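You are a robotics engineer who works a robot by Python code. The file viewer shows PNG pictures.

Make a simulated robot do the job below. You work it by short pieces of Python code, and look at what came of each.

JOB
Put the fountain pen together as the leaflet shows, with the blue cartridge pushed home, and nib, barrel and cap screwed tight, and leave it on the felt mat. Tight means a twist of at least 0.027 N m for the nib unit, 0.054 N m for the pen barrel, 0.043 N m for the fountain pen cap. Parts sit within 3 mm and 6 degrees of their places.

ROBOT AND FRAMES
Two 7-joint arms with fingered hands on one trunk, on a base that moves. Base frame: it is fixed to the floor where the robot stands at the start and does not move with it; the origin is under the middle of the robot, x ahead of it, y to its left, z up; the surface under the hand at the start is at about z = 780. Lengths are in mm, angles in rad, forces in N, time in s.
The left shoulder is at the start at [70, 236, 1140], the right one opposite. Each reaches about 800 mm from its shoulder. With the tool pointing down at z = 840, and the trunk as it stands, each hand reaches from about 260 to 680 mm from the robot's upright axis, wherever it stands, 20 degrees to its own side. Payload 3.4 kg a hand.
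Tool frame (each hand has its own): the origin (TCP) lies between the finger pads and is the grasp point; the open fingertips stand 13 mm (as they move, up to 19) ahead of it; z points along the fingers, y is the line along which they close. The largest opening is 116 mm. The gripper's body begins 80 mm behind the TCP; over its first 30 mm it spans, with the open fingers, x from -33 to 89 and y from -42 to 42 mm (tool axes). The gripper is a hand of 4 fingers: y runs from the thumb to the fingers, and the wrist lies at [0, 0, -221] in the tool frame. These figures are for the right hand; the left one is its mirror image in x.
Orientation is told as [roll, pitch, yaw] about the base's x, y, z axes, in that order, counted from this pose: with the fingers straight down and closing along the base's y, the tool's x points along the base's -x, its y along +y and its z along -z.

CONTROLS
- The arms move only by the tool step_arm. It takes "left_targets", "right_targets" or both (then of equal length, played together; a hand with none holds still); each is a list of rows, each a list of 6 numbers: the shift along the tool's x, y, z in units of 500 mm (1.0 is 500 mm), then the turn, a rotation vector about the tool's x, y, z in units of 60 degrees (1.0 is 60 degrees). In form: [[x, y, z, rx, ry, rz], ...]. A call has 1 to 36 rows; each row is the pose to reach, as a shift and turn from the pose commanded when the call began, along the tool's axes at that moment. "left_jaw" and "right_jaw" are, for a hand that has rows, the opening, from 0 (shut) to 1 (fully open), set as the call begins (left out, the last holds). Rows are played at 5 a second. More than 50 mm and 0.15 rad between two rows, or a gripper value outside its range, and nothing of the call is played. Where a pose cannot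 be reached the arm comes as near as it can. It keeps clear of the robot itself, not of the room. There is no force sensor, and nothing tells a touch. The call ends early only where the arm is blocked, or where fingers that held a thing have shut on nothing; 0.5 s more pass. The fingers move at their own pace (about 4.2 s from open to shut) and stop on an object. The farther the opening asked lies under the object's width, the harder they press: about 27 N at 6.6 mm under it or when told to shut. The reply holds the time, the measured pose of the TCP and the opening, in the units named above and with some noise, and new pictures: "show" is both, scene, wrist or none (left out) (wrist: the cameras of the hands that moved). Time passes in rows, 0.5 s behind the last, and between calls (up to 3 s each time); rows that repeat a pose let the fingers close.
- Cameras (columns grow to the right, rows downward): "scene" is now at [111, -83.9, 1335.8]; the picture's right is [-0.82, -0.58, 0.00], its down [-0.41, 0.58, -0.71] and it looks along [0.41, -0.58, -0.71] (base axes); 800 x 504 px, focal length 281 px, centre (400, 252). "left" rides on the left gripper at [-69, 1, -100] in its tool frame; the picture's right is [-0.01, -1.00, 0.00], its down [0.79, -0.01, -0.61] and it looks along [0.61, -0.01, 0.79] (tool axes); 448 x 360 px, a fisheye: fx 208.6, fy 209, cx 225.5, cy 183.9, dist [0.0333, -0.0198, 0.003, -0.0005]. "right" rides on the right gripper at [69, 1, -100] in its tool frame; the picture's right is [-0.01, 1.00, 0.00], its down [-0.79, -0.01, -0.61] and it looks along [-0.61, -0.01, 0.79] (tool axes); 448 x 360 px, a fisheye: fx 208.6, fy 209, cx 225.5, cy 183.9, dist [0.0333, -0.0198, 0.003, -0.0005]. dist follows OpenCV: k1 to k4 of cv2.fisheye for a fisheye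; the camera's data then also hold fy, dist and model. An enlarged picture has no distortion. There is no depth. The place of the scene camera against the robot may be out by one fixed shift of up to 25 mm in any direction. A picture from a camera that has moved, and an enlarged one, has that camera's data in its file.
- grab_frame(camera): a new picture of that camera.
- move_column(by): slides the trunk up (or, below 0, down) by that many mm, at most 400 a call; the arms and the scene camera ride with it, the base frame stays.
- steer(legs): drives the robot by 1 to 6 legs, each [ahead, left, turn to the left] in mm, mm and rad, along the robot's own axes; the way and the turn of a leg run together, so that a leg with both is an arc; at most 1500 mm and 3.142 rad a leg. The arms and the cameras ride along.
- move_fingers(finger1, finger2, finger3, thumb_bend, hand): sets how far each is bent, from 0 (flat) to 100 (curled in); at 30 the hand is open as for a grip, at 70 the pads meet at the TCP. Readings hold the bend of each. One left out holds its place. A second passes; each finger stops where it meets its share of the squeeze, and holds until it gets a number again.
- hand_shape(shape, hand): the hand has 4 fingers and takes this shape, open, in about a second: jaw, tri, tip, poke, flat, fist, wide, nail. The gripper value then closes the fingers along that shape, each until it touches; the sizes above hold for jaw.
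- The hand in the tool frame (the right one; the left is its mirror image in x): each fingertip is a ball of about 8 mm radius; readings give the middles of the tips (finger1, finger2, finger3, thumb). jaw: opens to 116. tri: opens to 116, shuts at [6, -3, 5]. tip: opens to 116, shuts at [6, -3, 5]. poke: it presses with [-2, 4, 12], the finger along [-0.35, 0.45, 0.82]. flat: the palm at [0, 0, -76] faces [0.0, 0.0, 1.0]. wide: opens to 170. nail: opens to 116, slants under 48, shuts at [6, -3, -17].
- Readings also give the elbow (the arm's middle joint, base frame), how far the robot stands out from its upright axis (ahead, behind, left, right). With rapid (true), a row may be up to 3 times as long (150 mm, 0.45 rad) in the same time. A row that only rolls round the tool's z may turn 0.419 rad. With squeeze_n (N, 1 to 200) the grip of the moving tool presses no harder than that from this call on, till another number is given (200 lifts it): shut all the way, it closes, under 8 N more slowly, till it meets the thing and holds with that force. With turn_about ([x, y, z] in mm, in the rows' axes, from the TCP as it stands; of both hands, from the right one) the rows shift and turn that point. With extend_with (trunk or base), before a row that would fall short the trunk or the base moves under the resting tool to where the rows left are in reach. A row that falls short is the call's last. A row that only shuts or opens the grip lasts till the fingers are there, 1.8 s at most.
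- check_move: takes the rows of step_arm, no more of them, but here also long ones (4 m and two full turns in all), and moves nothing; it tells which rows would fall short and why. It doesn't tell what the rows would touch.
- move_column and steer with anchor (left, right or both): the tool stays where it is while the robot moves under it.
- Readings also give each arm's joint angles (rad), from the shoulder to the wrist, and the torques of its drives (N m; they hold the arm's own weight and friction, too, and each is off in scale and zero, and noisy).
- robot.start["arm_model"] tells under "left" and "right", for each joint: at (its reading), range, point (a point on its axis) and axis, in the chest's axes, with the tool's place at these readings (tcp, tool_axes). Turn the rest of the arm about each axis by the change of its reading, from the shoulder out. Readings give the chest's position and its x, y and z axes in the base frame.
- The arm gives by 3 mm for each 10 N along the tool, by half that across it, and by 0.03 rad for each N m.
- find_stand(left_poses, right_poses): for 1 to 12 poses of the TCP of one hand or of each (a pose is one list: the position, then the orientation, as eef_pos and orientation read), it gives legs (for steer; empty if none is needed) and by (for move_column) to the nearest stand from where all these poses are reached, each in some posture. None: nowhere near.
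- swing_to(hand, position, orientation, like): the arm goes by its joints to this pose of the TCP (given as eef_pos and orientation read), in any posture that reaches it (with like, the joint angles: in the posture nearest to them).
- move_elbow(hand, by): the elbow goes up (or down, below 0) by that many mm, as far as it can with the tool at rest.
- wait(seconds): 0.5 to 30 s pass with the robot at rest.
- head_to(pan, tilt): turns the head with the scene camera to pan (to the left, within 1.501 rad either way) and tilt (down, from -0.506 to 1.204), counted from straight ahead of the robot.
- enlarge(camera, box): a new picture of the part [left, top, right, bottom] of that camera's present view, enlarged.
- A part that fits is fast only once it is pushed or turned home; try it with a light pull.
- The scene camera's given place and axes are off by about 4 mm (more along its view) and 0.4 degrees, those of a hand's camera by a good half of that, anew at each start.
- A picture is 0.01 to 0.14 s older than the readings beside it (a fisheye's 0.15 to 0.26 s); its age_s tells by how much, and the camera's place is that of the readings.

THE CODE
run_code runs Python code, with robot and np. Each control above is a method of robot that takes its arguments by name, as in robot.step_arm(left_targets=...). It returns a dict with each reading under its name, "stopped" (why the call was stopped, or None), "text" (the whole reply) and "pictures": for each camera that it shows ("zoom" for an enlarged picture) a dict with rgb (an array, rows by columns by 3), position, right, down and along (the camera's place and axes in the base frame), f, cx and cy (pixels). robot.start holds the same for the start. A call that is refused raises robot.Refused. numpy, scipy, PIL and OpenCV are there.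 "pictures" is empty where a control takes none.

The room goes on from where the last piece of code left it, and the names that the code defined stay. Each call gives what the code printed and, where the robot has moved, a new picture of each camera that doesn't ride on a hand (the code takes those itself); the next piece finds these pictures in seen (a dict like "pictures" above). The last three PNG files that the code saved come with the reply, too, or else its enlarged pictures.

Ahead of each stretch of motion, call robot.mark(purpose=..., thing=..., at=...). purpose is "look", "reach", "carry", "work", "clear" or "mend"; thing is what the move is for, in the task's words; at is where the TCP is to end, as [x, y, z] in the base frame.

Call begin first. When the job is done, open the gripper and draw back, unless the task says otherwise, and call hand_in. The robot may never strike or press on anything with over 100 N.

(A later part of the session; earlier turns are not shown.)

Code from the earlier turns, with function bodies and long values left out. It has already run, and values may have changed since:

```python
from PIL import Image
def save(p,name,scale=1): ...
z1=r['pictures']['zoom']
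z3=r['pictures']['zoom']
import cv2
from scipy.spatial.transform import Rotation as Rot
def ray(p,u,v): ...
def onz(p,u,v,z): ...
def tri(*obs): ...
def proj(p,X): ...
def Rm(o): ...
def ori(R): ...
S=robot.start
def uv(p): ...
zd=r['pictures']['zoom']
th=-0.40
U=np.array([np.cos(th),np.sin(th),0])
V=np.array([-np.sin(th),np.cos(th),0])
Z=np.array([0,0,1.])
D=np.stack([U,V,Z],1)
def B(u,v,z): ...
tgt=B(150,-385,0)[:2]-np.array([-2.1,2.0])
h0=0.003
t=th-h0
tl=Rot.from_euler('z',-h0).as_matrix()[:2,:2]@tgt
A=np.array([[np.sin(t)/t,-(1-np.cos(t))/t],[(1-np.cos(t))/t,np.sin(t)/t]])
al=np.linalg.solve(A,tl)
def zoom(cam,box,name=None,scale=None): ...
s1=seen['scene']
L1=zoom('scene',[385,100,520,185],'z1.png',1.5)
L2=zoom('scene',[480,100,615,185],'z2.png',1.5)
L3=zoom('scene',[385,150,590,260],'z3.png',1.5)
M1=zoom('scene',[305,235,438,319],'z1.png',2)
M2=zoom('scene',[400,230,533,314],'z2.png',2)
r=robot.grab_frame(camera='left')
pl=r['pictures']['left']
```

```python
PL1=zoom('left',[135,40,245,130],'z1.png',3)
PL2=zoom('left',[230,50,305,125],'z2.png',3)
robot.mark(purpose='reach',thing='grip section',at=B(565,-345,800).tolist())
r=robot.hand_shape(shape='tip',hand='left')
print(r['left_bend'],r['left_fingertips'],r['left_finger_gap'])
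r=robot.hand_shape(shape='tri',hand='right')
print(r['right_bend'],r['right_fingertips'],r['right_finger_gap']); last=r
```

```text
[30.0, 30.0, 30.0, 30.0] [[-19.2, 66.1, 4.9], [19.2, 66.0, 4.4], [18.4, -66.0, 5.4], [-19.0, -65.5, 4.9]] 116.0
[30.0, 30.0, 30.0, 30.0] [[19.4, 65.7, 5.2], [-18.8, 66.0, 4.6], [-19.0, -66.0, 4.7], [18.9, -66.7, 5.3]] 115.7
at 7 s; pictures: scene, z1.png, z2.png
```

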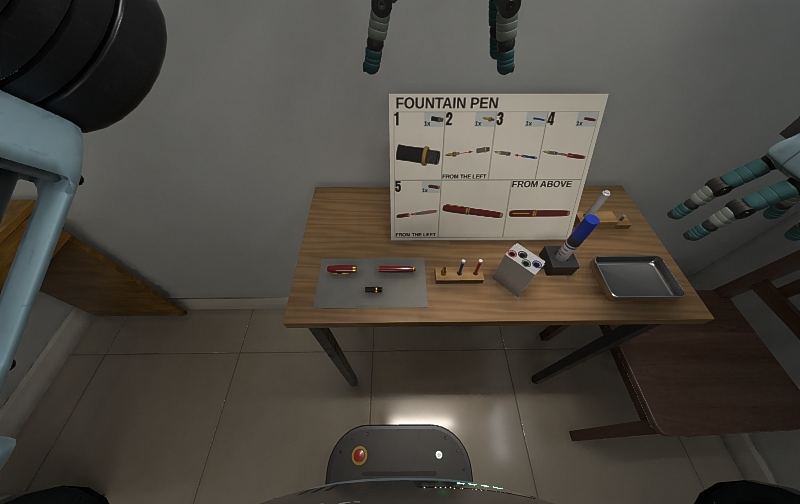

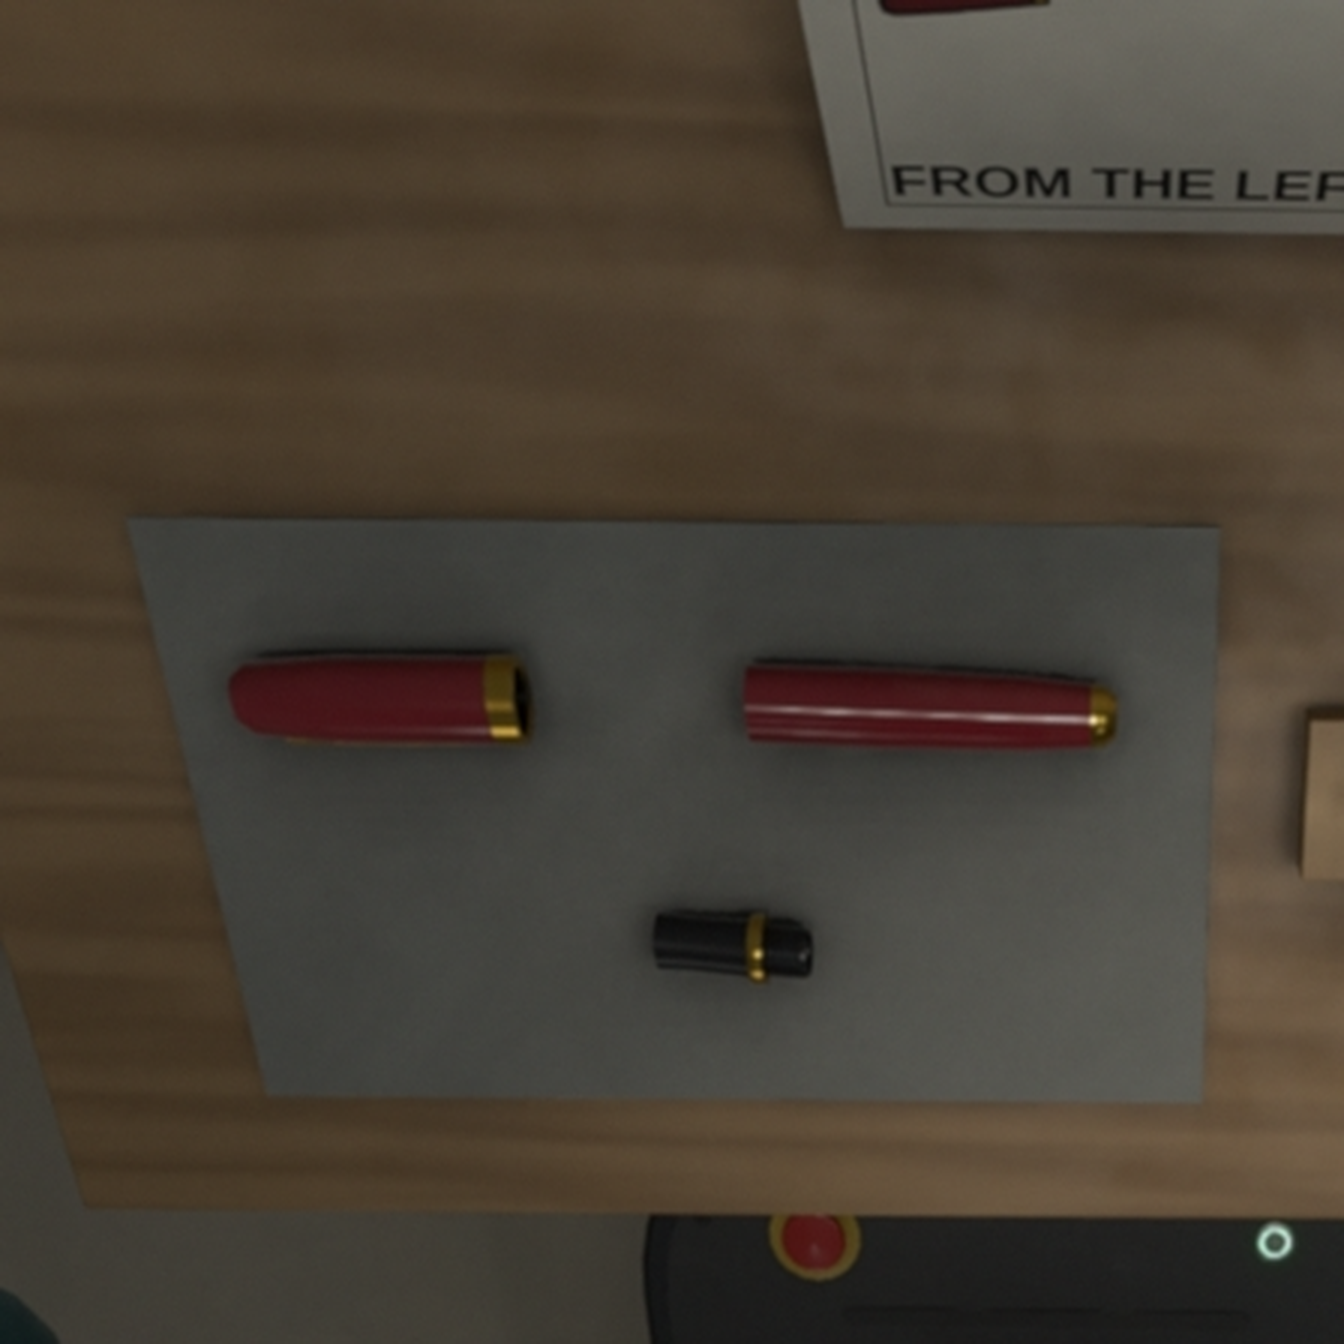

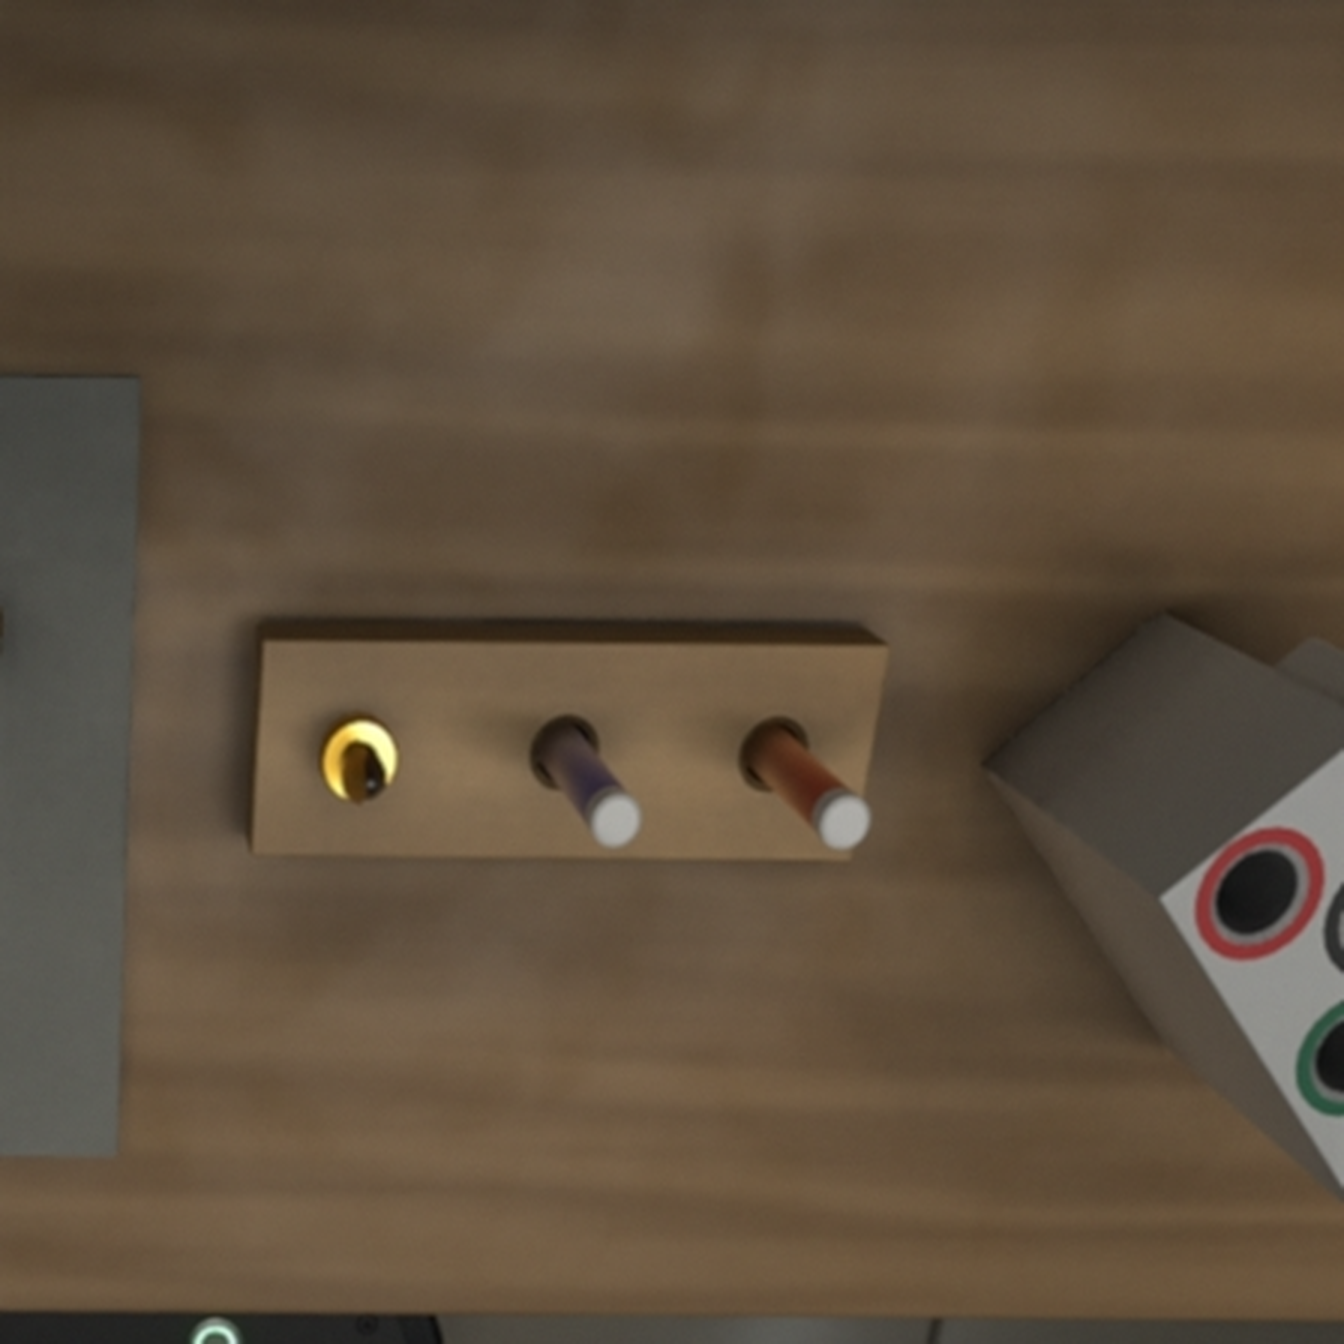

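```python
from scipy.optimize import least_squares
pts={'c1':[(PL1,1221/3,528/3),(z3,64,258),(zd,540/2,545/2),(M1,1432/2,278/2),(z1,478,171)],
'c2':[(PL1,1202/3,1103/3),(z3,67,38),(zd,331/2,722/2),(M1,1477/2,869/2),(z1,604,290)],
'c3':[(PL1,127/3,518/3),(z3,395.5,377),(zd,264/2,350/2),(M1,207/2,288/2),(z1,128,316)],
'c4':[(PL1,268/3,1094/3),(zd,70/2,577/2),(M1,102/2,883/2),(z1,238,463)],
'leaf':[(PL1,845/3,226/3),(z3,346/2,725/2),(zd,570/2,387/2),(M1,1035/2,61/2),(z1,327,163)],
'blue':[(PL2,616/3,820/3),(zd,628/2,711/2),(M2,766/2,370/2),(z1,637,90)],
'red':[(PL2,845/3,822/3),(zd,663/2,735/2),(M2,972/2,368/2),(z1,683,72)],
'bl1':[(PL2,263/3,640/3),(zd,519/2,622/2),(M2,425/2,451/2),(z1,541,172)],
'bl2':[(PL2,251/3,852/3),(zd,461/2,668/2),(M2,439/2,603/2),(z1,575,203)],
}
for n,o in pts.items():
    h=[a for a in o if a[0] in [] ] if False else [a for a in o if a[0]['rgb'].shape[1]==448]
    s=[a for a in o if a[0]['rgb'].shape[1]!=448]
    xh,eh=tri(*h); xs,es=tri(*s)
    print(n,uv(xh),eh,uv(xs),es,uv(xs-xh))
AM=robot.start['arm_model']
def fk(h,q):
    m=AM[h];T=np.eye(4);P=[];A=[]
    for i in range(7):
        p=np.array(m['point'][i]);a=np.array(m['axis'][i]);a=a/np.linalg.norm(a)
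        P.append(T[:3,:3]@p+T[:3,3]);A.append(T[:3,:3]@a)
        R=Rot.from_rotvec(a*(q[i]-m['at'][i])).as_matrix();E=np.eye(4);E[:3,:3]=R;E[:3,3]=p-R@p;T=T@E
    C=np.array(last['chest axes']).T;c=np.array(last['chest position'])
    return C@(T[:3,:3]@m['tcp']+T[:3,3])+c, C@T[:3,:3]@np.array(m['tool_axes']).T, np.array(P)@C.T+c, np.array(A)@C.T
for h in ('left','right'):
    p,R,P,A=fk(h,last[h+'_joint angles']);print(p,last[h+'_eef_pos'],ori(R),P[3],last[h+'_elbow'])
```

```text
c1 [ 650.031 -449.723  785.158] [2.69, 0.51, 2.22] [ 651.578 -445.314  794.737] [1.81, 1.81] [1.547 4.409 9.579]
c2 [ 530.477 -449.555  784.274] [2.13, 1.26, 0.92] [ 532.558 -446.247  793.407] [2.4, 2.4] [2.08  3.308 9.133]
c3 [ 650.247 -219.299  784.712] [2.68, 1.01, 1.87] [ 649.994 -214.384  795.35 ] [1.72, 1.72] [-0.253  4.915 10.637]
c4 [ 531.354 -219.309  786.419] [2.23, 2.23] [ 529.086 -216.127  797.054] [1.99, 1.99] [-2.268  3.182 10.636]
leaf [ 699.914 -374.544  787.446] [2.29, 1.33, 1.36] [ 700.926 -369.733  798.737] [1.9, 1.9] [ 1.012  4.811 11.291]
blue [ 600.503 -519.755  845.603] [2.0, 2.0] [ 603.586 -516.9    856.095] [2.32, 2.32] [ 3.083  2.855 10.492]
red [ 600.232 -553.982  846.304] [2.39, 2.39] [ 604.01  -551.326  855.464] [2.14, 2.14] [3.778 2.656 9.16 ]
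bl1 [ 616.35  -469.355  798.853] [2.43, 2.43] [ 618.71  -466.412  807.52 ] [2.32, 2.32] [2.36  2.943 8.667]
bl2 [ 585.352 -469.265  798.166] [1.92, 1.92] [ 587.223 -466.571  807.105] [2.0, 2.0] [1.871 2.693 8.94 ]
[ 407.761 -635.198 1191.791] [409.5, -637.4, 1192.2] [ 0.001 -0.001 -0.403] [ 333.104 -373.279 1276.383] [330.9, -373.2, 1278.4]
[ 170.277 -975.598 1030.587] [169.8, -979.0, 1028.3] [ 0.001  0.    -0.402] [-123.318 -917.318 1194.292] [-121.6, -917.5, 1196.1]
at 7 s; pictures: none, as the robot has not moved
```

```python
from scipy.spatial.transform import Slerp
from scipy.interpolate import PchipInterpolator
cmd={h:[np.array(last[h+'_eef_pos'],float),Rm(last[h+'_orientation'])] for h in ('left','right')}
def meas(h): return np.array(last[h+'_eef_pos'],float),Rm(last[h+'_orientation'])
def frame(x,z):
    z=np.array(z,float);z/=np.linalg.norm(z);x=np.array(x,float);x=x-z*(x@z);x/=np.linalg.norm(x)
    return np.stack([x,np.cross(z,x),z],1)
def rv(R): return Rot.from_matrix(R).as_rotvec()
def RV(v): return Rot.from_rotvec(np.array(v,float)).as_matrix()
def mkpath(start,wps,n=None,vs=40.,vr=0.14,ease=True):
    P=[start[0]]+[w[0] for w in wps];R=[start[1]]+[w[1] for w in wps]
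    d=[max(np.linalg.norm(P[i+1]-P[i])/vs,np.linalg.norm(rv(R[i].T@R[i+1]))/vr,1e-3) for i in range(len(wps))]
    t=np.r_[0,np.cumsum(d)];f=PchipInterpolator(t,np.array(P));s=Slerp(t,Rot.from_matrix(np.array(R)))
    k=n or max(1,int(np.ceil(t[-1])))
    while True:
        w=np.ones(k)
        if ease and k>=4: w[0]=.5;w[-1]=.35;w[-2]=.75
        tt=np.minimum(np.cumsum(w)/w.sum()*t[-1],t[-1])
        out=[(f(x),s(x).as_matrix()) for x in tt];a=[tuple(start)]+out
        if all(np.linalg.norm(a[i+1][0]-a[i][0])<min(49,vs*1.2) and np.linalg.norm(rv(a[i][1].T@a[i+1][1]))<min(.148,vr*1.06) for i in range(k)): return out
        k+=1
def rows_of(h,ps):
    p0,Rc=cmd[h]
    return [np.r_[Rc.T@(p-p0)/500.,rv(Rc.T@R)/(np.pi/3)].tolist() for p,R in ps]
log=[]
def play(L=None,Rr=None,lj=None,rj=None,quiet=False,**kw):
    global last
    n=max(len(L or []),len(Rr or []))
    for i in range(0,n,36):
        a={}
        if L: a['left_targets']=rows_of('left',L[i:i+36])
        if Rr: a['right_targets']=rows_of('right',Rr[i:i+36])
        if i==0:
            if lj is not None: a['left_jaw']=lj/116.
            if rj is not None: a['right_jaw']=rj/116.
        r=robot.step_arm(**a,**kw);last=r;log.append(r)
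        if L: cmd['left']=list(L[i:i+36][-1])
        if Rr: cmd['right']=list(Rr[i:i+36][-1])
        first=r['text'].split('clock')[0].strip()
        if r['stopped'] or first: print('!!',r['stopped'],first)
        if r['stopped']: break
    if not quiet:
        for h,x in (('left',L),('right',Rr)):
            if x: status(h)
    return r
def status(h):
    p,R=meas(h)
    print(h,'t',last['clock'],'pos',uv(p),'err',uv(p-cmd[h][0]),rv(cmd[h][1].T@R),'gap',last[h+'_finger_gap'],'bend',last[h+'_bend'],'\n  tips',last[h+'_fingertips'],'\n  q',last[h+'_joint angles'],'tau',last[h+'_joint torques'])
def go(L=None,Rr=None,lj=None,rj=None,vs=40.,vr=0.14,n=None,**kw):
    a=mkpath(cmd['left'],L,n,vs,vr) if L else None;b=mkpath(cmd['right'],Rr,n,vs,vr) if Rr else None
    while a and b and len(a)!=len(b):
        k=max(len(a),len(b));a=mkpath(cmd['left'],L,k,vs,vr);b=mkpath(cmd['right'],Rr,k,vs,vr)
    return play(a,b,lj,rj,**kw)
def check(L=None,Rr=None):
    a={}
    if L: a['left_targets']=rows_of('left',L)
    if Rr: a['right_targets']=rows_of('right',Rr)
    r=robot.check_move(**a);print(r['text']);return r
Lw=[(B(585,-365,1070),cmd['left'][1])];Rw=[(B(555,-620,1005),frame(-V,-Z))]
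c=check(Lw,Rw);print(c.keys())
robot.mark(purpose='reach',thing='grip section and nib unit',at=Lw[0][0].tolist())
go(Lw,Rw,lj=34,rj=30)
a=robot.grab_frame(camera='left')['pictures']['left'];b=robot.grab_frame(camera='right')['pictures']['right']
Image.fromarray(np.hstack([a['rgb'],b['rgb']])).resize((1792,720),Image.LANCZOS).save('lr.png')
```

```text
every row is in reach
left fingertips at the last pose, as now bent (base frame): [[439.0, -509.0, 1064.0], [404.0, -495.0, 1064.0], [353.0, -616.0, 1064.0], [388.0, -631.0, 1064.0]]
right fingertips at the last pose, as now bent (base frame): [[202.0, -777.0, 1002.0], [217.0, -742.0, 1002.0], [339.0, -793.0, 1002.0], [324.0, -828.0, 1002.0]]
dict_keys(['stopped', 'text', 'every row is in reach', 'left fingertips at the last pose, as now bent (base frame)', 'right fingertips at the last pose, as now bent (base frame)', 'pictures'])
left t 10.6 pos [ 585.34  -363.448 1068.4  ] err [ 0.34   1.552 -1.6  ] [0. 0. 0.] gap 32.8 bend [58.0, 58.0, 58.0, 59.0] 
  tips [[-18.9, 25.0, 5.0], [19.5, 25.4, 4.6], [19.0, -25.0, 4.7], [-19.3, -24.6, 4.5]] 
  q [1.957, 0.354, -1.557, 1.599, -1.204, 1.707, -0.3] tau [13.52, 1.55, 6.25, -3.01, 0.31, 0.02, 0.05]
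right t 10.6 pos [ 554.33  -617.259 1005.2  ] err [-0.67   2.741  0.2  ] [ 0.001  0.002 -0.   ] gap 30.1 bend [60.0, 60.0, 60.0, 60.0] 
  tips [[18.3, 23.4, 3.6], [-19.5, 23.2, 4.1], [-18.7, -23.5, 4.3], [18.7, -23.1, 5.4]] 
  q [-0.552, 2.257, 0.7, 2.079, 2.086, -1.325, -2.286] tau [12.17, 2.31, 6.97, -2.37, -0.12, -0.09, 0.08]
at 11 s; pictures: scene, lr.png
```

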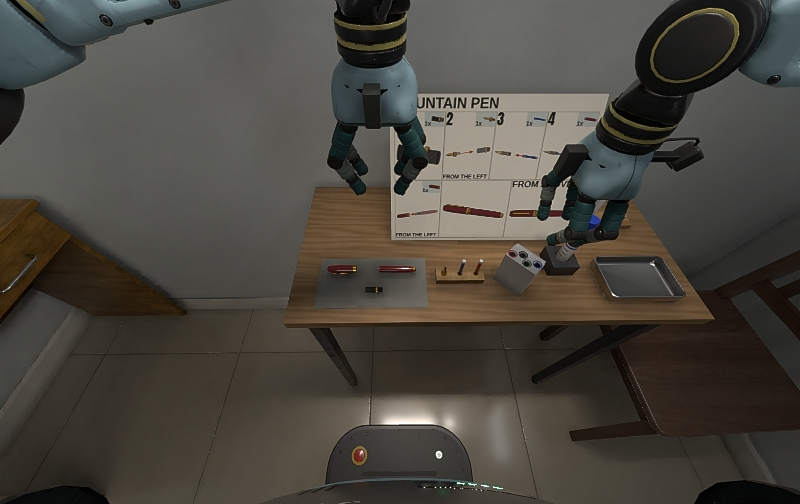

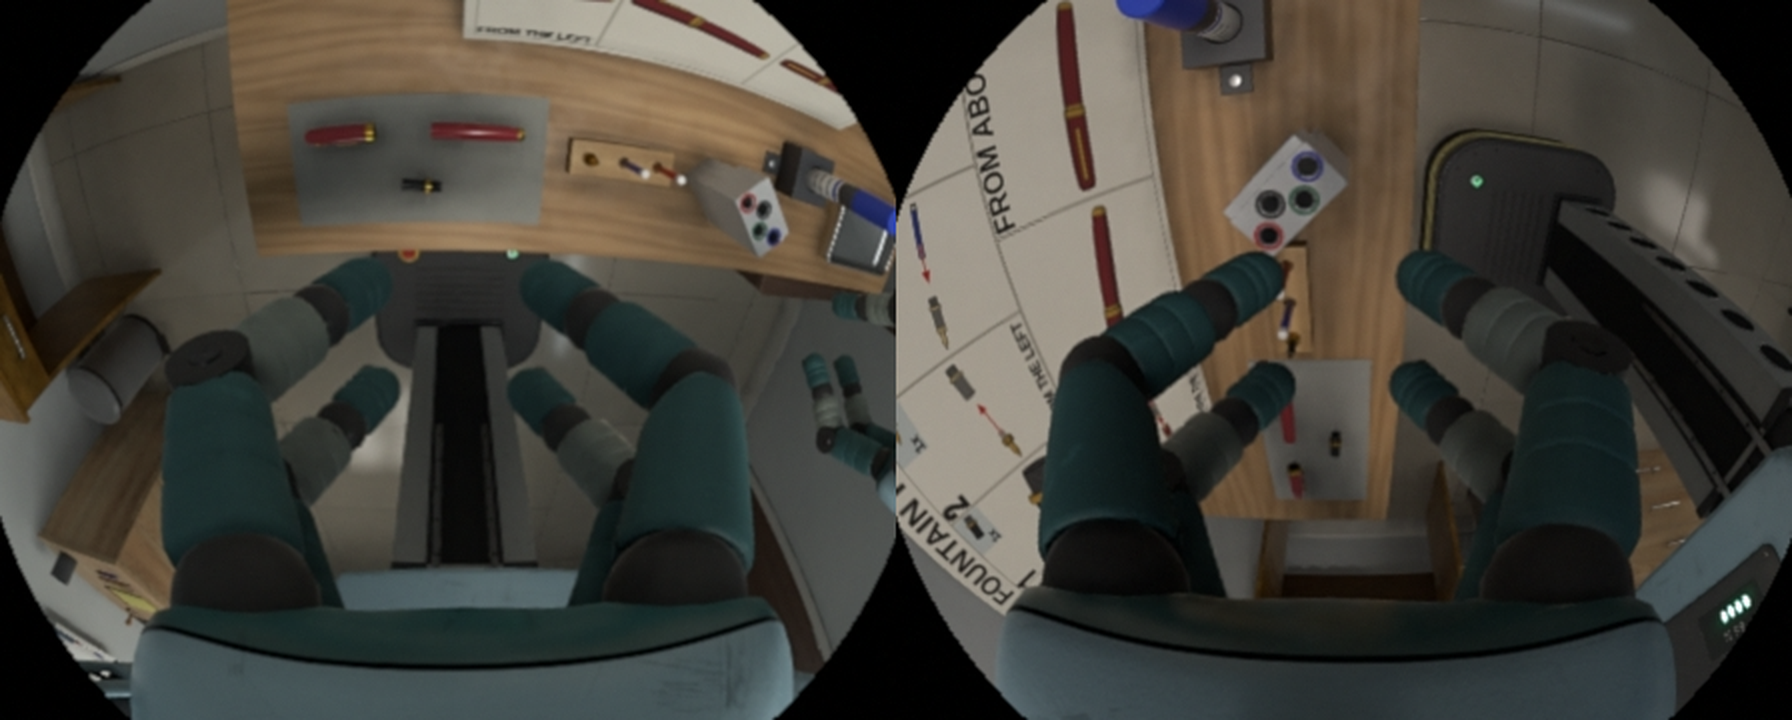

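```python
def grab(cam):
    p=robot.grab_frame(camera=cam)['pictures'][cam];p['cam']=cam;return p
CAL={'scene':np.zeros(6),'left':np.zeros(6),'right':np.zeros(6)}
def camR(p):
    M=np.stack([p['right'],p['down'],p['along']],1);u,s,vt=np.linalg.svd(M);return u@vt
def cor(p,c=None):
    if p.get('corr'): return p
    c=CAL[p['cam']] if c is None else c
    R=camR(p);q=dict(p);q['position']=p['position']+R@c[:3];R=R@RV(c[3:])
    q['right'],q['down'],q['along']=R.T;q['corr']=True;return q
sg=grab('scene');CAL['scene'][:3]=camR(sg).T@B(-1.5,-3.5,-10)
def zat(cam,X,half,g=None):
    g=g or grab(cam);c=proj(cor(g),X)[0];H,W=g['rgb'].shape[:2]
    if cam=='scene': hx,hy=half*1.587,half
    else: hx=hy=half
    if not(0<c[0]<W and 0<c[1]<H): return None
    b=[max(0,c[0]-hx),max(0,c[1]-hy),min(W,c[0]+hx),min(H,c[1]+hy)]
    p=zoom(cam,b);p['cam']=cam;return p
def ortho(p,X,e1,e2,h1,h2=None,s=6):
    h2=h2 or h1
    a,b=np.meshgrid(np.arange(-int(h1*s),int(h1*s)+1)/s,np.arange(-int(h2*s),int(h2*s)+1)/s)
    Q=X+a.reshape(-1,1)*e1+b.reshape(-1,1)*e2;m=proj(cor(p),Q).astype(np.float32)
    return cv2.remap(np.asarray(p['rgb'],np.uint8),m[:,0].reshape(a.shape),m[:,1].reshape(a.shape),cv2.INTER_CUBIC)
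# leaflet plane from its rectangle shape
for p in (L1,L2,L3,M1,M2,s1): p['cam']='scene'
for p in (PL1,PL2): p['cam']='left'
bl=onz(cor(M1),1035/2,61/2,786.5)
o,d=ray(cor(s1),389,94.5);tl_=o+d*((bl-o)@V)/(d@V);print(uv(bl),uv(tl_))
eu=(tl_-bl)/np.linalg.norm(tl_-bl);nl=np.cross(-V,eu)
def onplane(p,u,v,X,n):
    o,d=ray(cor(p),u,v);return o+d*((X-o)@n)/(d@n)
LM={}
for n,a in dict(c1=(1432,278),c2=(1477,869),c3=(207,288),c4=(102,883)).items():
    LM[n]=dict(X=onz(cor(M1),a[0]/2-.25,a[1]/2-.25,784.5),e1=-V,e2=-U,h=10,ref=M1)
for n,(p,a) in dict(l5=(L1,(110,735)),l1=(L1,(130,150)),l2=(L1,(560,690)),l3=(L1,(1000,160)),l6=(L3,(95,548)),l7=(L3,(290,548)),l8=(L3,(765,255)),l9=(L3,(485,412)),l10=(L3,(875,428)),l11=(L1,(360,500)),l12=(L3,(1075,255))).items():
    LM[n]=dict(X=onplane(p,a[0]/1.5,a[1]/1.5,bl,nl),e1=-V,e2=-eu,h=12,ref=p)
del LM['l5']
for n,a in dict(blue=(766,370),red=(972,368)).items():
    LM[n]=dict(X=onz(cor(M2),a[0]/2-.25,a[1]/2-.25,845.5),e1=-V,e2=-U,h=5,ref=M2,disc=True)
OBS=[]
for n,l in LM.items():
    l['T']=ortho(l['ref'],l['X'],l['e1'],l['e2'],l['h'])
    OBS.append((n,{k:v for k,v in l['ref'].items() if k!='rgb'},proj(cor(l['ref']),l['X'])[0],'ref'))
def observe(cam,tag,srch=7,thr=0.8):
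    g=grab(cam);ims=[];out=[]
    for n,l in LM.items():
        dv=l['X']-g['position']
        if l.get('disc') or dv@g['along']/np.linalg.norm(dv)<0.55: continue
        half=max(22,(l['h']+srch+3)/np.linalg.norm(dv)*g['f']*1.3)
        try: p=zat(cam,l['X'],half if cam!='scene' else 42,g)
        except robot.Refused as e: continue
        if p is None: continue
        I=ortho(p,l['X'],l['e1'],l['e2'],l['h']+srch)
        f=lambda x: cv2.GaussianBlur(x.astype(np.float32),(0,0),1.5)
        m=cv2.matchTemplate(f(I),f(l['T']),cv2.TM_CCOEFF_NORMED);_,mx,_,(j,i)=cv2.minMaxLoc(m)
        if mx<thr or not(0<i<m.shape[0]-1 and 0<j<m.shape[1]-1): continue
        dj=(m[i,j-1]-m[i,j+1])/(2*(m[i,j-1]-2*mx+m[i,j+1]));di=(m[i-1,j]-m[i+1,j])/(2*(m[i-1,j]-2*mx+m[i+1,j]))
        a=(j+dj)/6-srch;b=(i+di)/6-srch
        OBS.append((n,{k:v for k,v in p.items() if k!='rgb'},proj(cor(p),l['X']+a*l['e1']+b*l['e2'])[0],tag));out.append((n,round(mx,2),round(float(a),1),round(float(b),1)))
    print(cam,out)
for c in ('scene','left','right'): observe(c,c+'1')
print([grab('left')['position'] for i in range(3)])
```

```text
[ 698.88  -373.761  786.5  ] [ 879.672 -373.761 1033.001]
scene [('c1', 0.98, 0.1, -0.1), ('c2', 0.99, 0.1, 0.0), ('c3', 0.9, 0.1, -0.0), ('c4', 0.9, 0.2, -0.0), ('l2', 0.99, 0.1, 0.1), ('l3', 1.0, 0.1, 0.1), ('l6', 0.98, 0.2, 0.2), ('l7', 0.97, 0.2, 0.1), ('l8', 0.99, 0.2, 0.1), ('l9', 1.0, 0.2, 0.1), ('l10', 0.83, -6.1, 0.1)]
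left [('c1', 0.85, 0.8, -3.0), ('c2', 0.85, -0.5, -3.2), ('l6', 0.94, 1.8, -1.9), ('l7', 0.86, 1.8, -1.0)]
right [('c3', 0.94, 3.5, -5.7), ('c4', 0.9, 2.8, -6.8), ('l9', 0.95, -3.9, -2.9), ('l10', 0.99, -2.4, -3.2)]
[array([ 458.3, -591.2, 1168.8]), array([ 458.3, -591.2, 1168.8]), array([ 458.3, -591.2, 1168.8])]
at 11 s; pictures: 065_zoom.png, 066_zoom.png, 067_zoom.png
```

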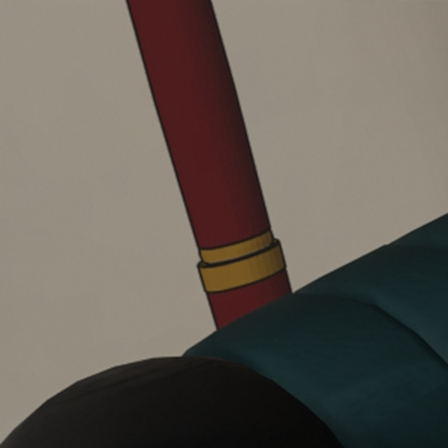

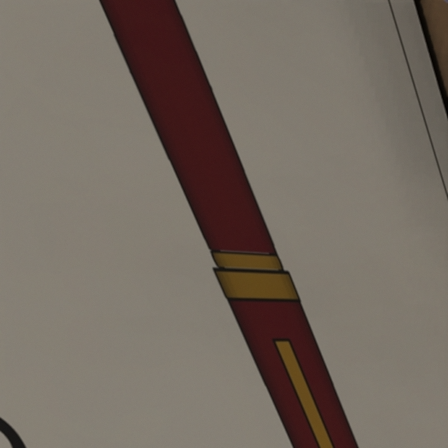

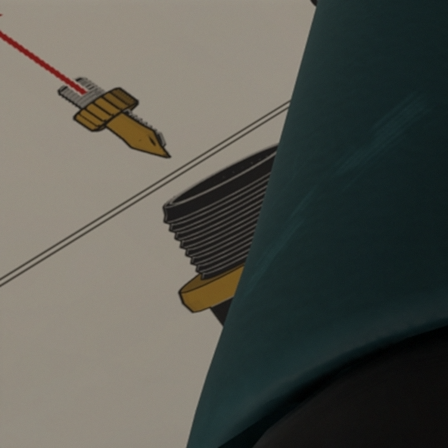

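```python
from PIL import ImageDraw
OBS=[o for o in OBS if not(o[0]=='l10' and o[3]=='scene1')]
def tipsW(h):
    p,R=meas(h);return np.array(last[h+'_fingertips'])@R.T+p
def circ(c,a,r,n=48):
    a=a/np.linalg.norm(a);e=np.cross(a,[.3,.5,.81]);e/=np.linalg.norm(e);f=np.cross(a,e);t=np.linspace(0,2*np.pi,n)[:,None]
    return c+r*(np.cos(t)*e+np.sin(t)*f)
def ball(p,c,r=8): return circ(c,c-cor(p)['position'],r)
def draw(p,curves=(),scale=2,gam=0.7,col=(0,255,0),crop=None):
    im=Image.fromarray((255*(np.asarray(p['rgb'])/255.)**gam).astype(np.uint8));im=im.resize((int(im.width*scale),int(im.height*scale)),Image.BICUBIC);d=ImageDraw.Draw(im)
    for c in curves:
        for x,y in (proj(cor(p),c)+.5)*scale-.5: d.ellipse([x-.8,y-.8,x+.8,y+.8],fill=col)
    return im.crop(crop) if crop else im
def hs(ims,name):
    W=sum(i.width for i in ims);H=max(i.height for i in ims);o=Image.new('RGB',(W,H));x=0
    for i in ims: o.paste(i,(x,0));x+=i.width
    o.save(name)
FT={}
ims=[]
for h in ('left','right'):
    p=zat(h,meas(h)[0],70);FT[h]=(p,tipsW(h))
    ims.append(draw(p,[ball(p,t) for t in tipsW(h)]))
    P,R=meas(h);print(R.T@(p['position']-P),R.T@camR(p))
hs(ims,'a.png')
p=zat('scene',meas('left')[0]+15*Z,42);FT['scene']=(p,tipsW('left'))
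p2=zat('scene',meas('right')[0]+15*Z,42)
hs([draw(p,[ball(p,t) for t in tipsW('left')],1.2),draw(p2,[ball(p2,t) for t in tipsW('right')],1.2)],'b.png')
```

```text
[ -66.914   -2.311 -100.469] [[-0.007  0.796  0.605]
 [-1.    -0.006 -0.003]
 [ 0.001 -0.605  0.796]]
[  69.441   -0.155 -100.961] [[-0.009 -0.795 -0.607]
 [ 1.    -0.007 -0.007]
 [ 0.001 -0.607  0.795]]
at 11 s; pictures: a.png, b.png
```

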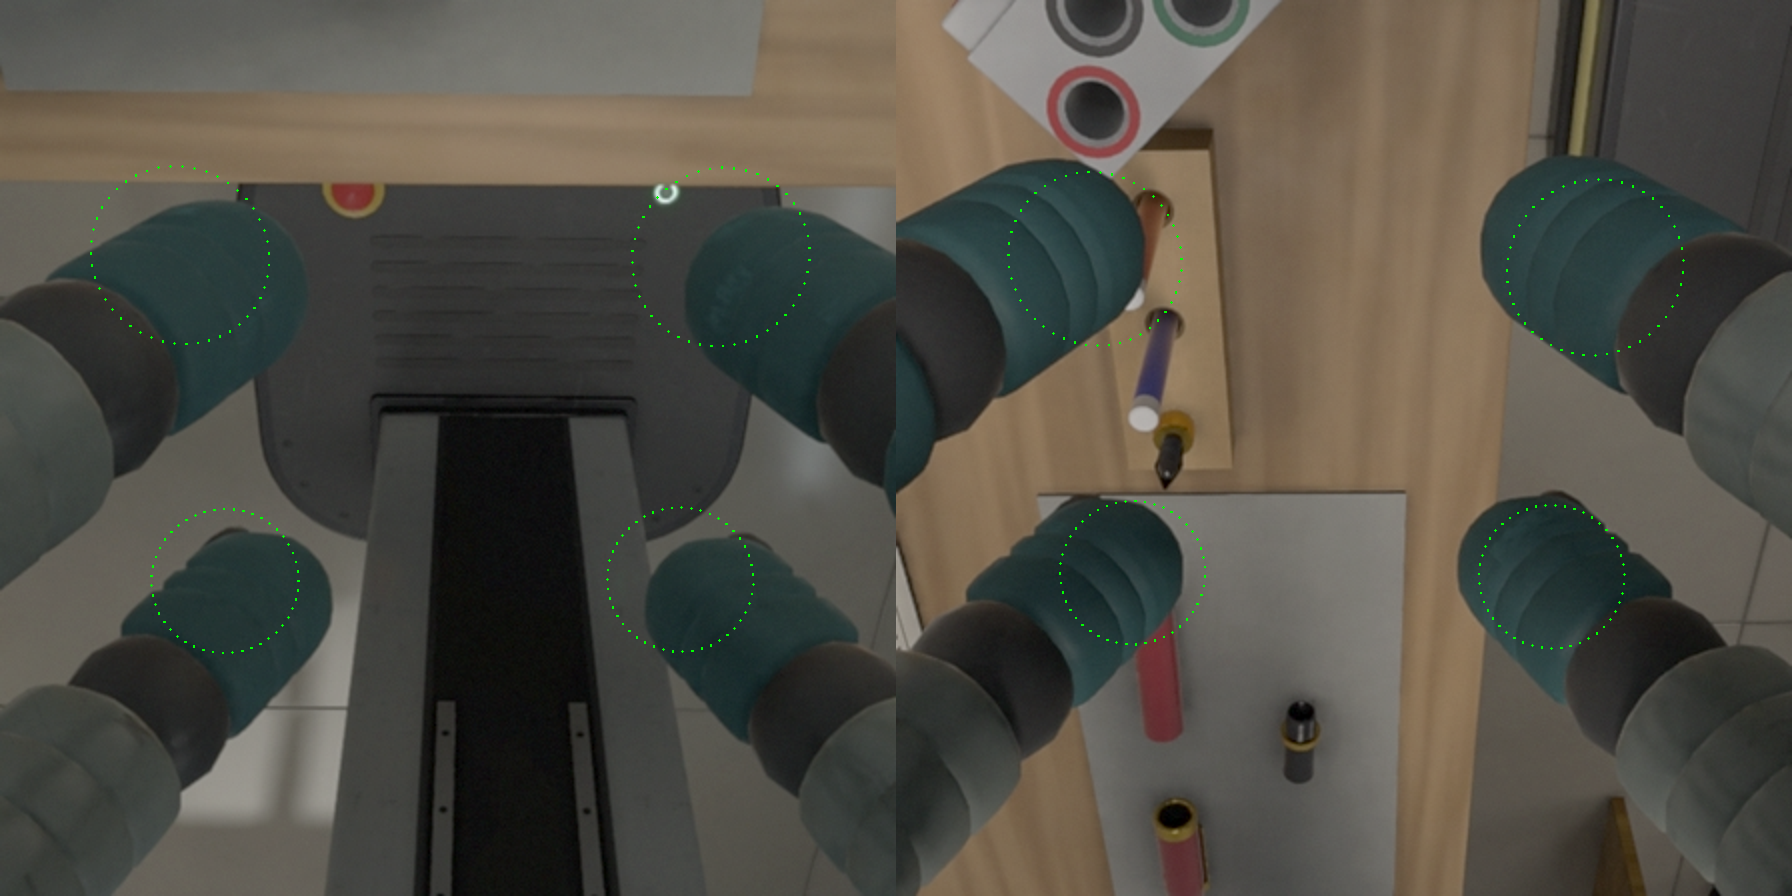

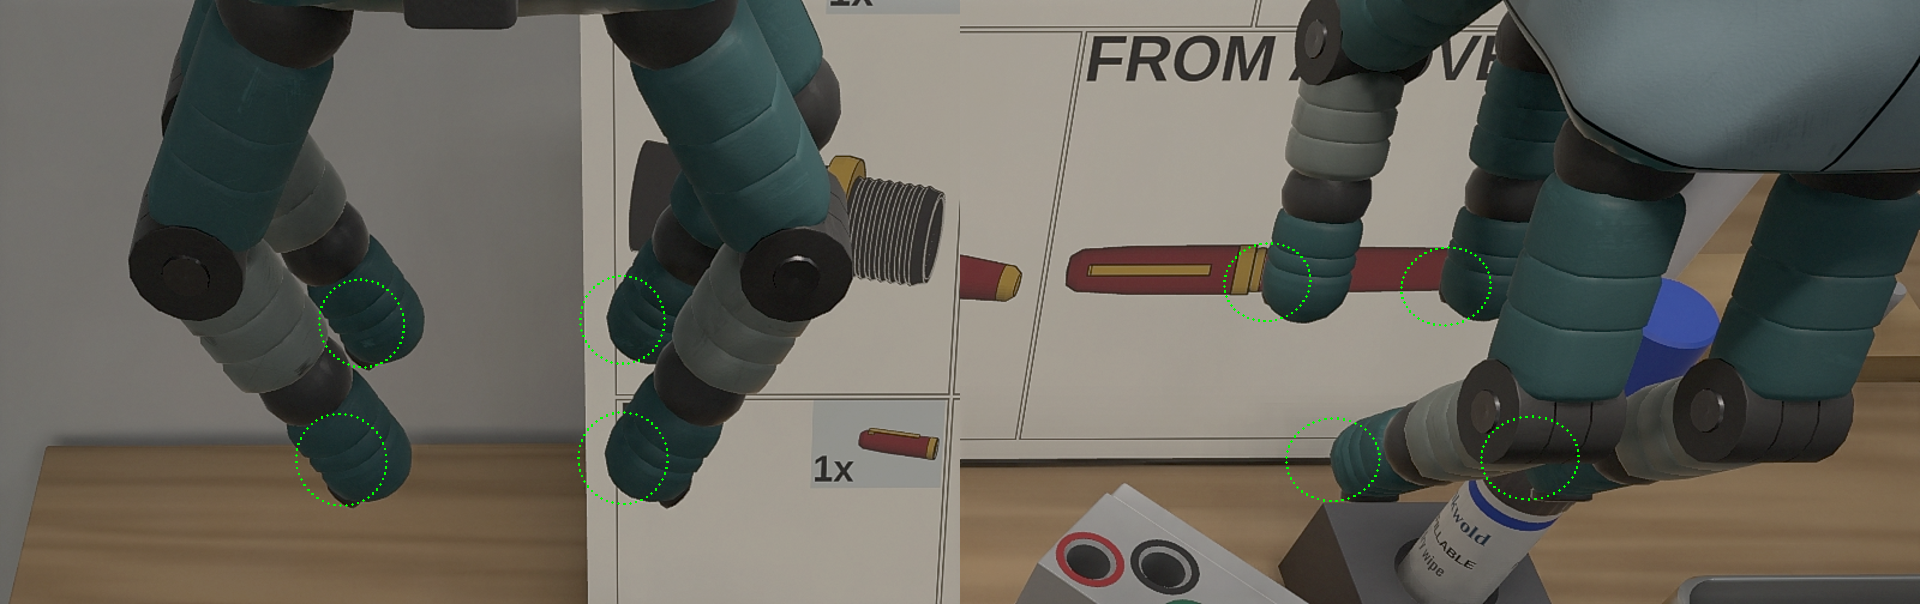

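```python
r=robot.grab_frame(camera='left');print(r.keys(),r['text'])
for h,p in (('right',z3),('left',zd)):
    P=np.array(S[h+'_eef_pos']);R=Rm(S[h+'_orientation']);print(h,R.T@(p['position']-P),R.T@camR(p))
print(robot.start['pictures'].keys())
for h in ('left','right','scene'):
    print(uv(grab(h)['position']),uv(FT[h][0]['position']))
print(uv(M1['position']),uv(seen['scene']['position']),last['robot x, y, heading'],last['chest position'])
print(uv(a['position']) if isinstance(a,dict) else a)
def tiny(): Image.new('RGB',(8,8)).save('t.png')
tiny()
```

```text
dict_keys(['stopped', 'text', 'taken', 'pictures']) taken
right [  67.702   -0.798 -100.867] [[-0.009 -0.794 -0.608]
 [ 1.    -0.007 -0.005]
 [-0.    -0.608  0.794]]
left [ -66.499    0.535 -100.966] [[-0.008  0.795  0.607]
 [-1.    -0.006 -0.005]
 [-0.    -0.607  0.795]]
dict_keys(['scene', 'right', 'left'])
[ 652.346 -366.061 1168.8  ] [ 652.346 -366.061 1168.8  ]
[ 554.399 -686.498 1106.3  ] [ 554.399 -686.498 1106.3  ]
[ 292.239 -389.222 1320.3  ] [ 292.239 -389.222 1320.3  ]
[ 292.008 -390.73  1320.5  ] [ 292.239 -389.222 1320.3  ] [-14.0, -415.1, -0.402] [-9.5, -417.4, 1140.1]
(972, 368)
at 11 s; pictures: t.png
```

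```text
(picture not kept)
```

```python
print('dcam',uv(FT['left'][0]['position']-PL1['position']),'dcmd',uv(cmd['left'][0]-np.array([409.5,-637.4,1192.2])))
for h in ('left','right'):
    p=robot.start['pictures'][h];P=np.array(S[h+'_eef_pos']);R=Rm(S[h+'_orientation']);print(h,p['position'],R.T@(p['position']-P))
R=Rm([0.001,0.001,-0.403]);print(R.T@(PL1['position']-np.array([409.5,-637.5,1192.2])))
for h in ('left','right'):
    P,R=cmd[h];p=FT[h][0];print(h,R.T@(p['position']-P))
print(log[-1]['text'])
print(log[-1]['pictures'].keys())
```

```text
dcam [ -42.973   62.608 -122.1  ] dcmd [ -40.39    62.617 -122.2  ]
left [ 542.2  -38.9 1291.1] [ -66.499    0.535 -100.966]
right [ 321.9 -445.2 1130.2] [  67.702   -0.798 -100.867]
[-69.794  -0.651 -98.771]
left [-67.25   -0.76  -98.868]
right [  66.498    0.601 -101.3  ]
clock: 10.6
left_eef_pos: [397.6, -562.7, 1068.4]
left_orientation: [0.001, 0.001, -0.403]
left_finger_gap: 32.8
left_shape: tip
left_bend: [58.0, 58.0, 58.0, 59.0]
left_fingertips: [[-18.9, 25.0, 5.0], [19.5, 25.4, 4.6], [19.0, -25.0, 4.7], [-19.3, -24.6, 4.5]]
left_joint angles: [1.957, 0.354, -1.557, 1.599, -1.204, 1.707, -0.3]
left_joint torques: [13.52, 1.55, 6.25, -3.01, 0.31, 0.02, 0.05]
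left_elbow: [397.9, -258.7, 1239.2]
right_eef_pos: [270.2, -784.4, 1005.2]
right_orientation: [-0.001, 0.002, 1.171]
right_finger_gap: 30.1
right_shape: tri
right_bend: [60.0, 60.0, 60.0, 60.0]
right_fingertips: [[18.3, 23.4, 3.6], [-19.5, 23.2, 4.1], [-18.7, -23.5, 4.3], [18.7, -23.1, 5.4]]
right_joint angles: [-0.552, 2.257, 0.7, 2.079, 2.086, -1.325, -2.286]
right_joint torques: [12.17, 2.31, 6.97, -2.37, -0.12, -0.09, 0.08]
right_elbow: [-12.8, -890.5, 1288.0]
left joints allow a turn about the tool's z of: [2.618, -3.84]
right joints allow a turn about the tool's z of: [5.411, -0.698]
trunk travel left (down, up): [-647.0, 293.0]
robot x, y, heading: [-14.0, -415.1, -0.402]
stands out: [529.0, 263.0, 362.0, 513.0]
chest position: [-9.5, -417.4, 1140.1]
chest axes: [[0.9198, -0.3923, -0.0026], [0.3923, 0.9198, 0.0007], [0.0021, -0.0017, 1.0]]
head pan, tilt: [0.0, 0.949]
dict_keys([])
at 11 s; pictures: none, as the robot has not moved
```

```python
from scipy.ndimage import map_coordinates,gaussian_filter
MT={'left':np.array([-69.0,1.7,-98.9]),'right':np.array([68.3,2.5,-101.8])}
def orth(M): u,s,vt=np.linalg.svd(M);return u@vt
MR={'left':orth(np.array([[-0.0075,0.7955,0.606],[-1,-0.006,-0.004],[0.0005,-0.606,0.7955]])),'right':orth(np.array([[-0.009,-0.7945,-0.6075],[1,-0.007,-0.006],[0.0005,-0.6075,0.7945]]))}
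def tool_from(p):
    q=cor(p);h=p['cam'];R=camR(q)@MR[h].T;return q['position']-R@MT[h],R
def vpose(h): return tool_from(grab(h))
def tipsV(h,pose=None):
    p,R=pose or vpose(h);return np.array(last[h+'_fingertips'])@R.T+p
def teal(p):
    a=gaussian_filter(np.asarray(p['rgb'],float),(.8,.8,0));return ((a[...,1]+a[...,2])/2-a[...,0])/(a.mean(2)+8)
def fitball(p,c,d,rb=7.6,sr=4):
    q=cor(p);T=teal(p);c=c.copy()
    for it in range(4):
        w=c-q['position'];w/=np.linalg.norm(w);N=(circ(c,w,1,60)-c)[:-1];N=N[N@d>-0.1]
        s=np.arange(rb-sr,rb+sr,.05);A=[];b=[]
        for n in N:
            m=proj(q,c+s[:,None]*n);t=map_coordinates(T,[m[:,1],m[:,0]],order=1)
            i=np.where((t[:-1]>.2)&(t[1:]<=.2))[0]
            if len(i) and t[-10:].max()<.2: A.append(n);b.append(s[i[-1]]-rb)
        if len(b)<12: return None
        A=np.array(A);b=np.array(b)
        x=least_squares(lambda x:np.r_[A@x-b,x@w],np.zeros(3),loss='cauchy',f_scale=.2).x;c+=x;sr=max(1.5,sr/2)
    return c,int((abs(A@x-b)<.3).sum())
BO=[]
def obs_tips(h,cam,tag,off=np.zeros(3),show=True):
    g=grab(h);P,R=tool_from(g);tp=np.array(last[h+'_fingertips'])
    p=zat(cam,P,42 if cam=='scene' else 70);cs=[];out=[]
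    for t in tp:
        c0=P+R@t;f=fitball(p,c0+off,R@np.array([0,-np.sign(t[1])*.8,.6]))
        if f and f[1]>=16:
            cs.append(ball(p,f[0],7.6));out.append((uv(f[0]-c0).round(1),f[1]))
            BO.append((h,{k:v for k,v in g.items() if k!='rgb'},t,{k:v for k,v in p.items() if k!='rgb'},proj(cor(p),f[0])[0],tag))
    print(h,cam,out)
    return draw(p,cs,1 if cam=='scene' else 1.125)
ims=[obs_tips('left','left','1'),obs_tips('right','right','1')]
hs(ims,'a.png')
hs([obs_tips('left','scene','1'),obs_tips('right','scene','1',-6*V)],'b.png')
```

```text
left left [(array([-0.5, -0. ,  0.2]), 27), (array([-0. ,  0.1,  0. ]), 27), (array([-0.6, -0.1,  0.5]), 28), (array([-0.7, -0.6,  0.5]), 29)]
right right [(array([-0.2, -0.6, -0.2]), 26), (array([-0.4,  0.5,  0.5]), 25), (array([-0.4,  1.2,  0.8]), 27), (array([0.6, 0.3, 0.3]), 28)]
left scene [(array([ 0.6, -0.2,  0.8]), 25), (array([ 0.8, -0.9,  0.7]), 24), (array([ 0.5, -1. ,  0.5]), 25), (array([ 0.2, -1.1,  0.3]), 24)]
right scene [(array([-1.6, -8. ,  0.1]), 24), (array([-1.8, -7.7, -0.5]), 30), (array([-1.2, -8.2,  0.6]), 18)]
at 11 s; pictures: a.png, b.png
```

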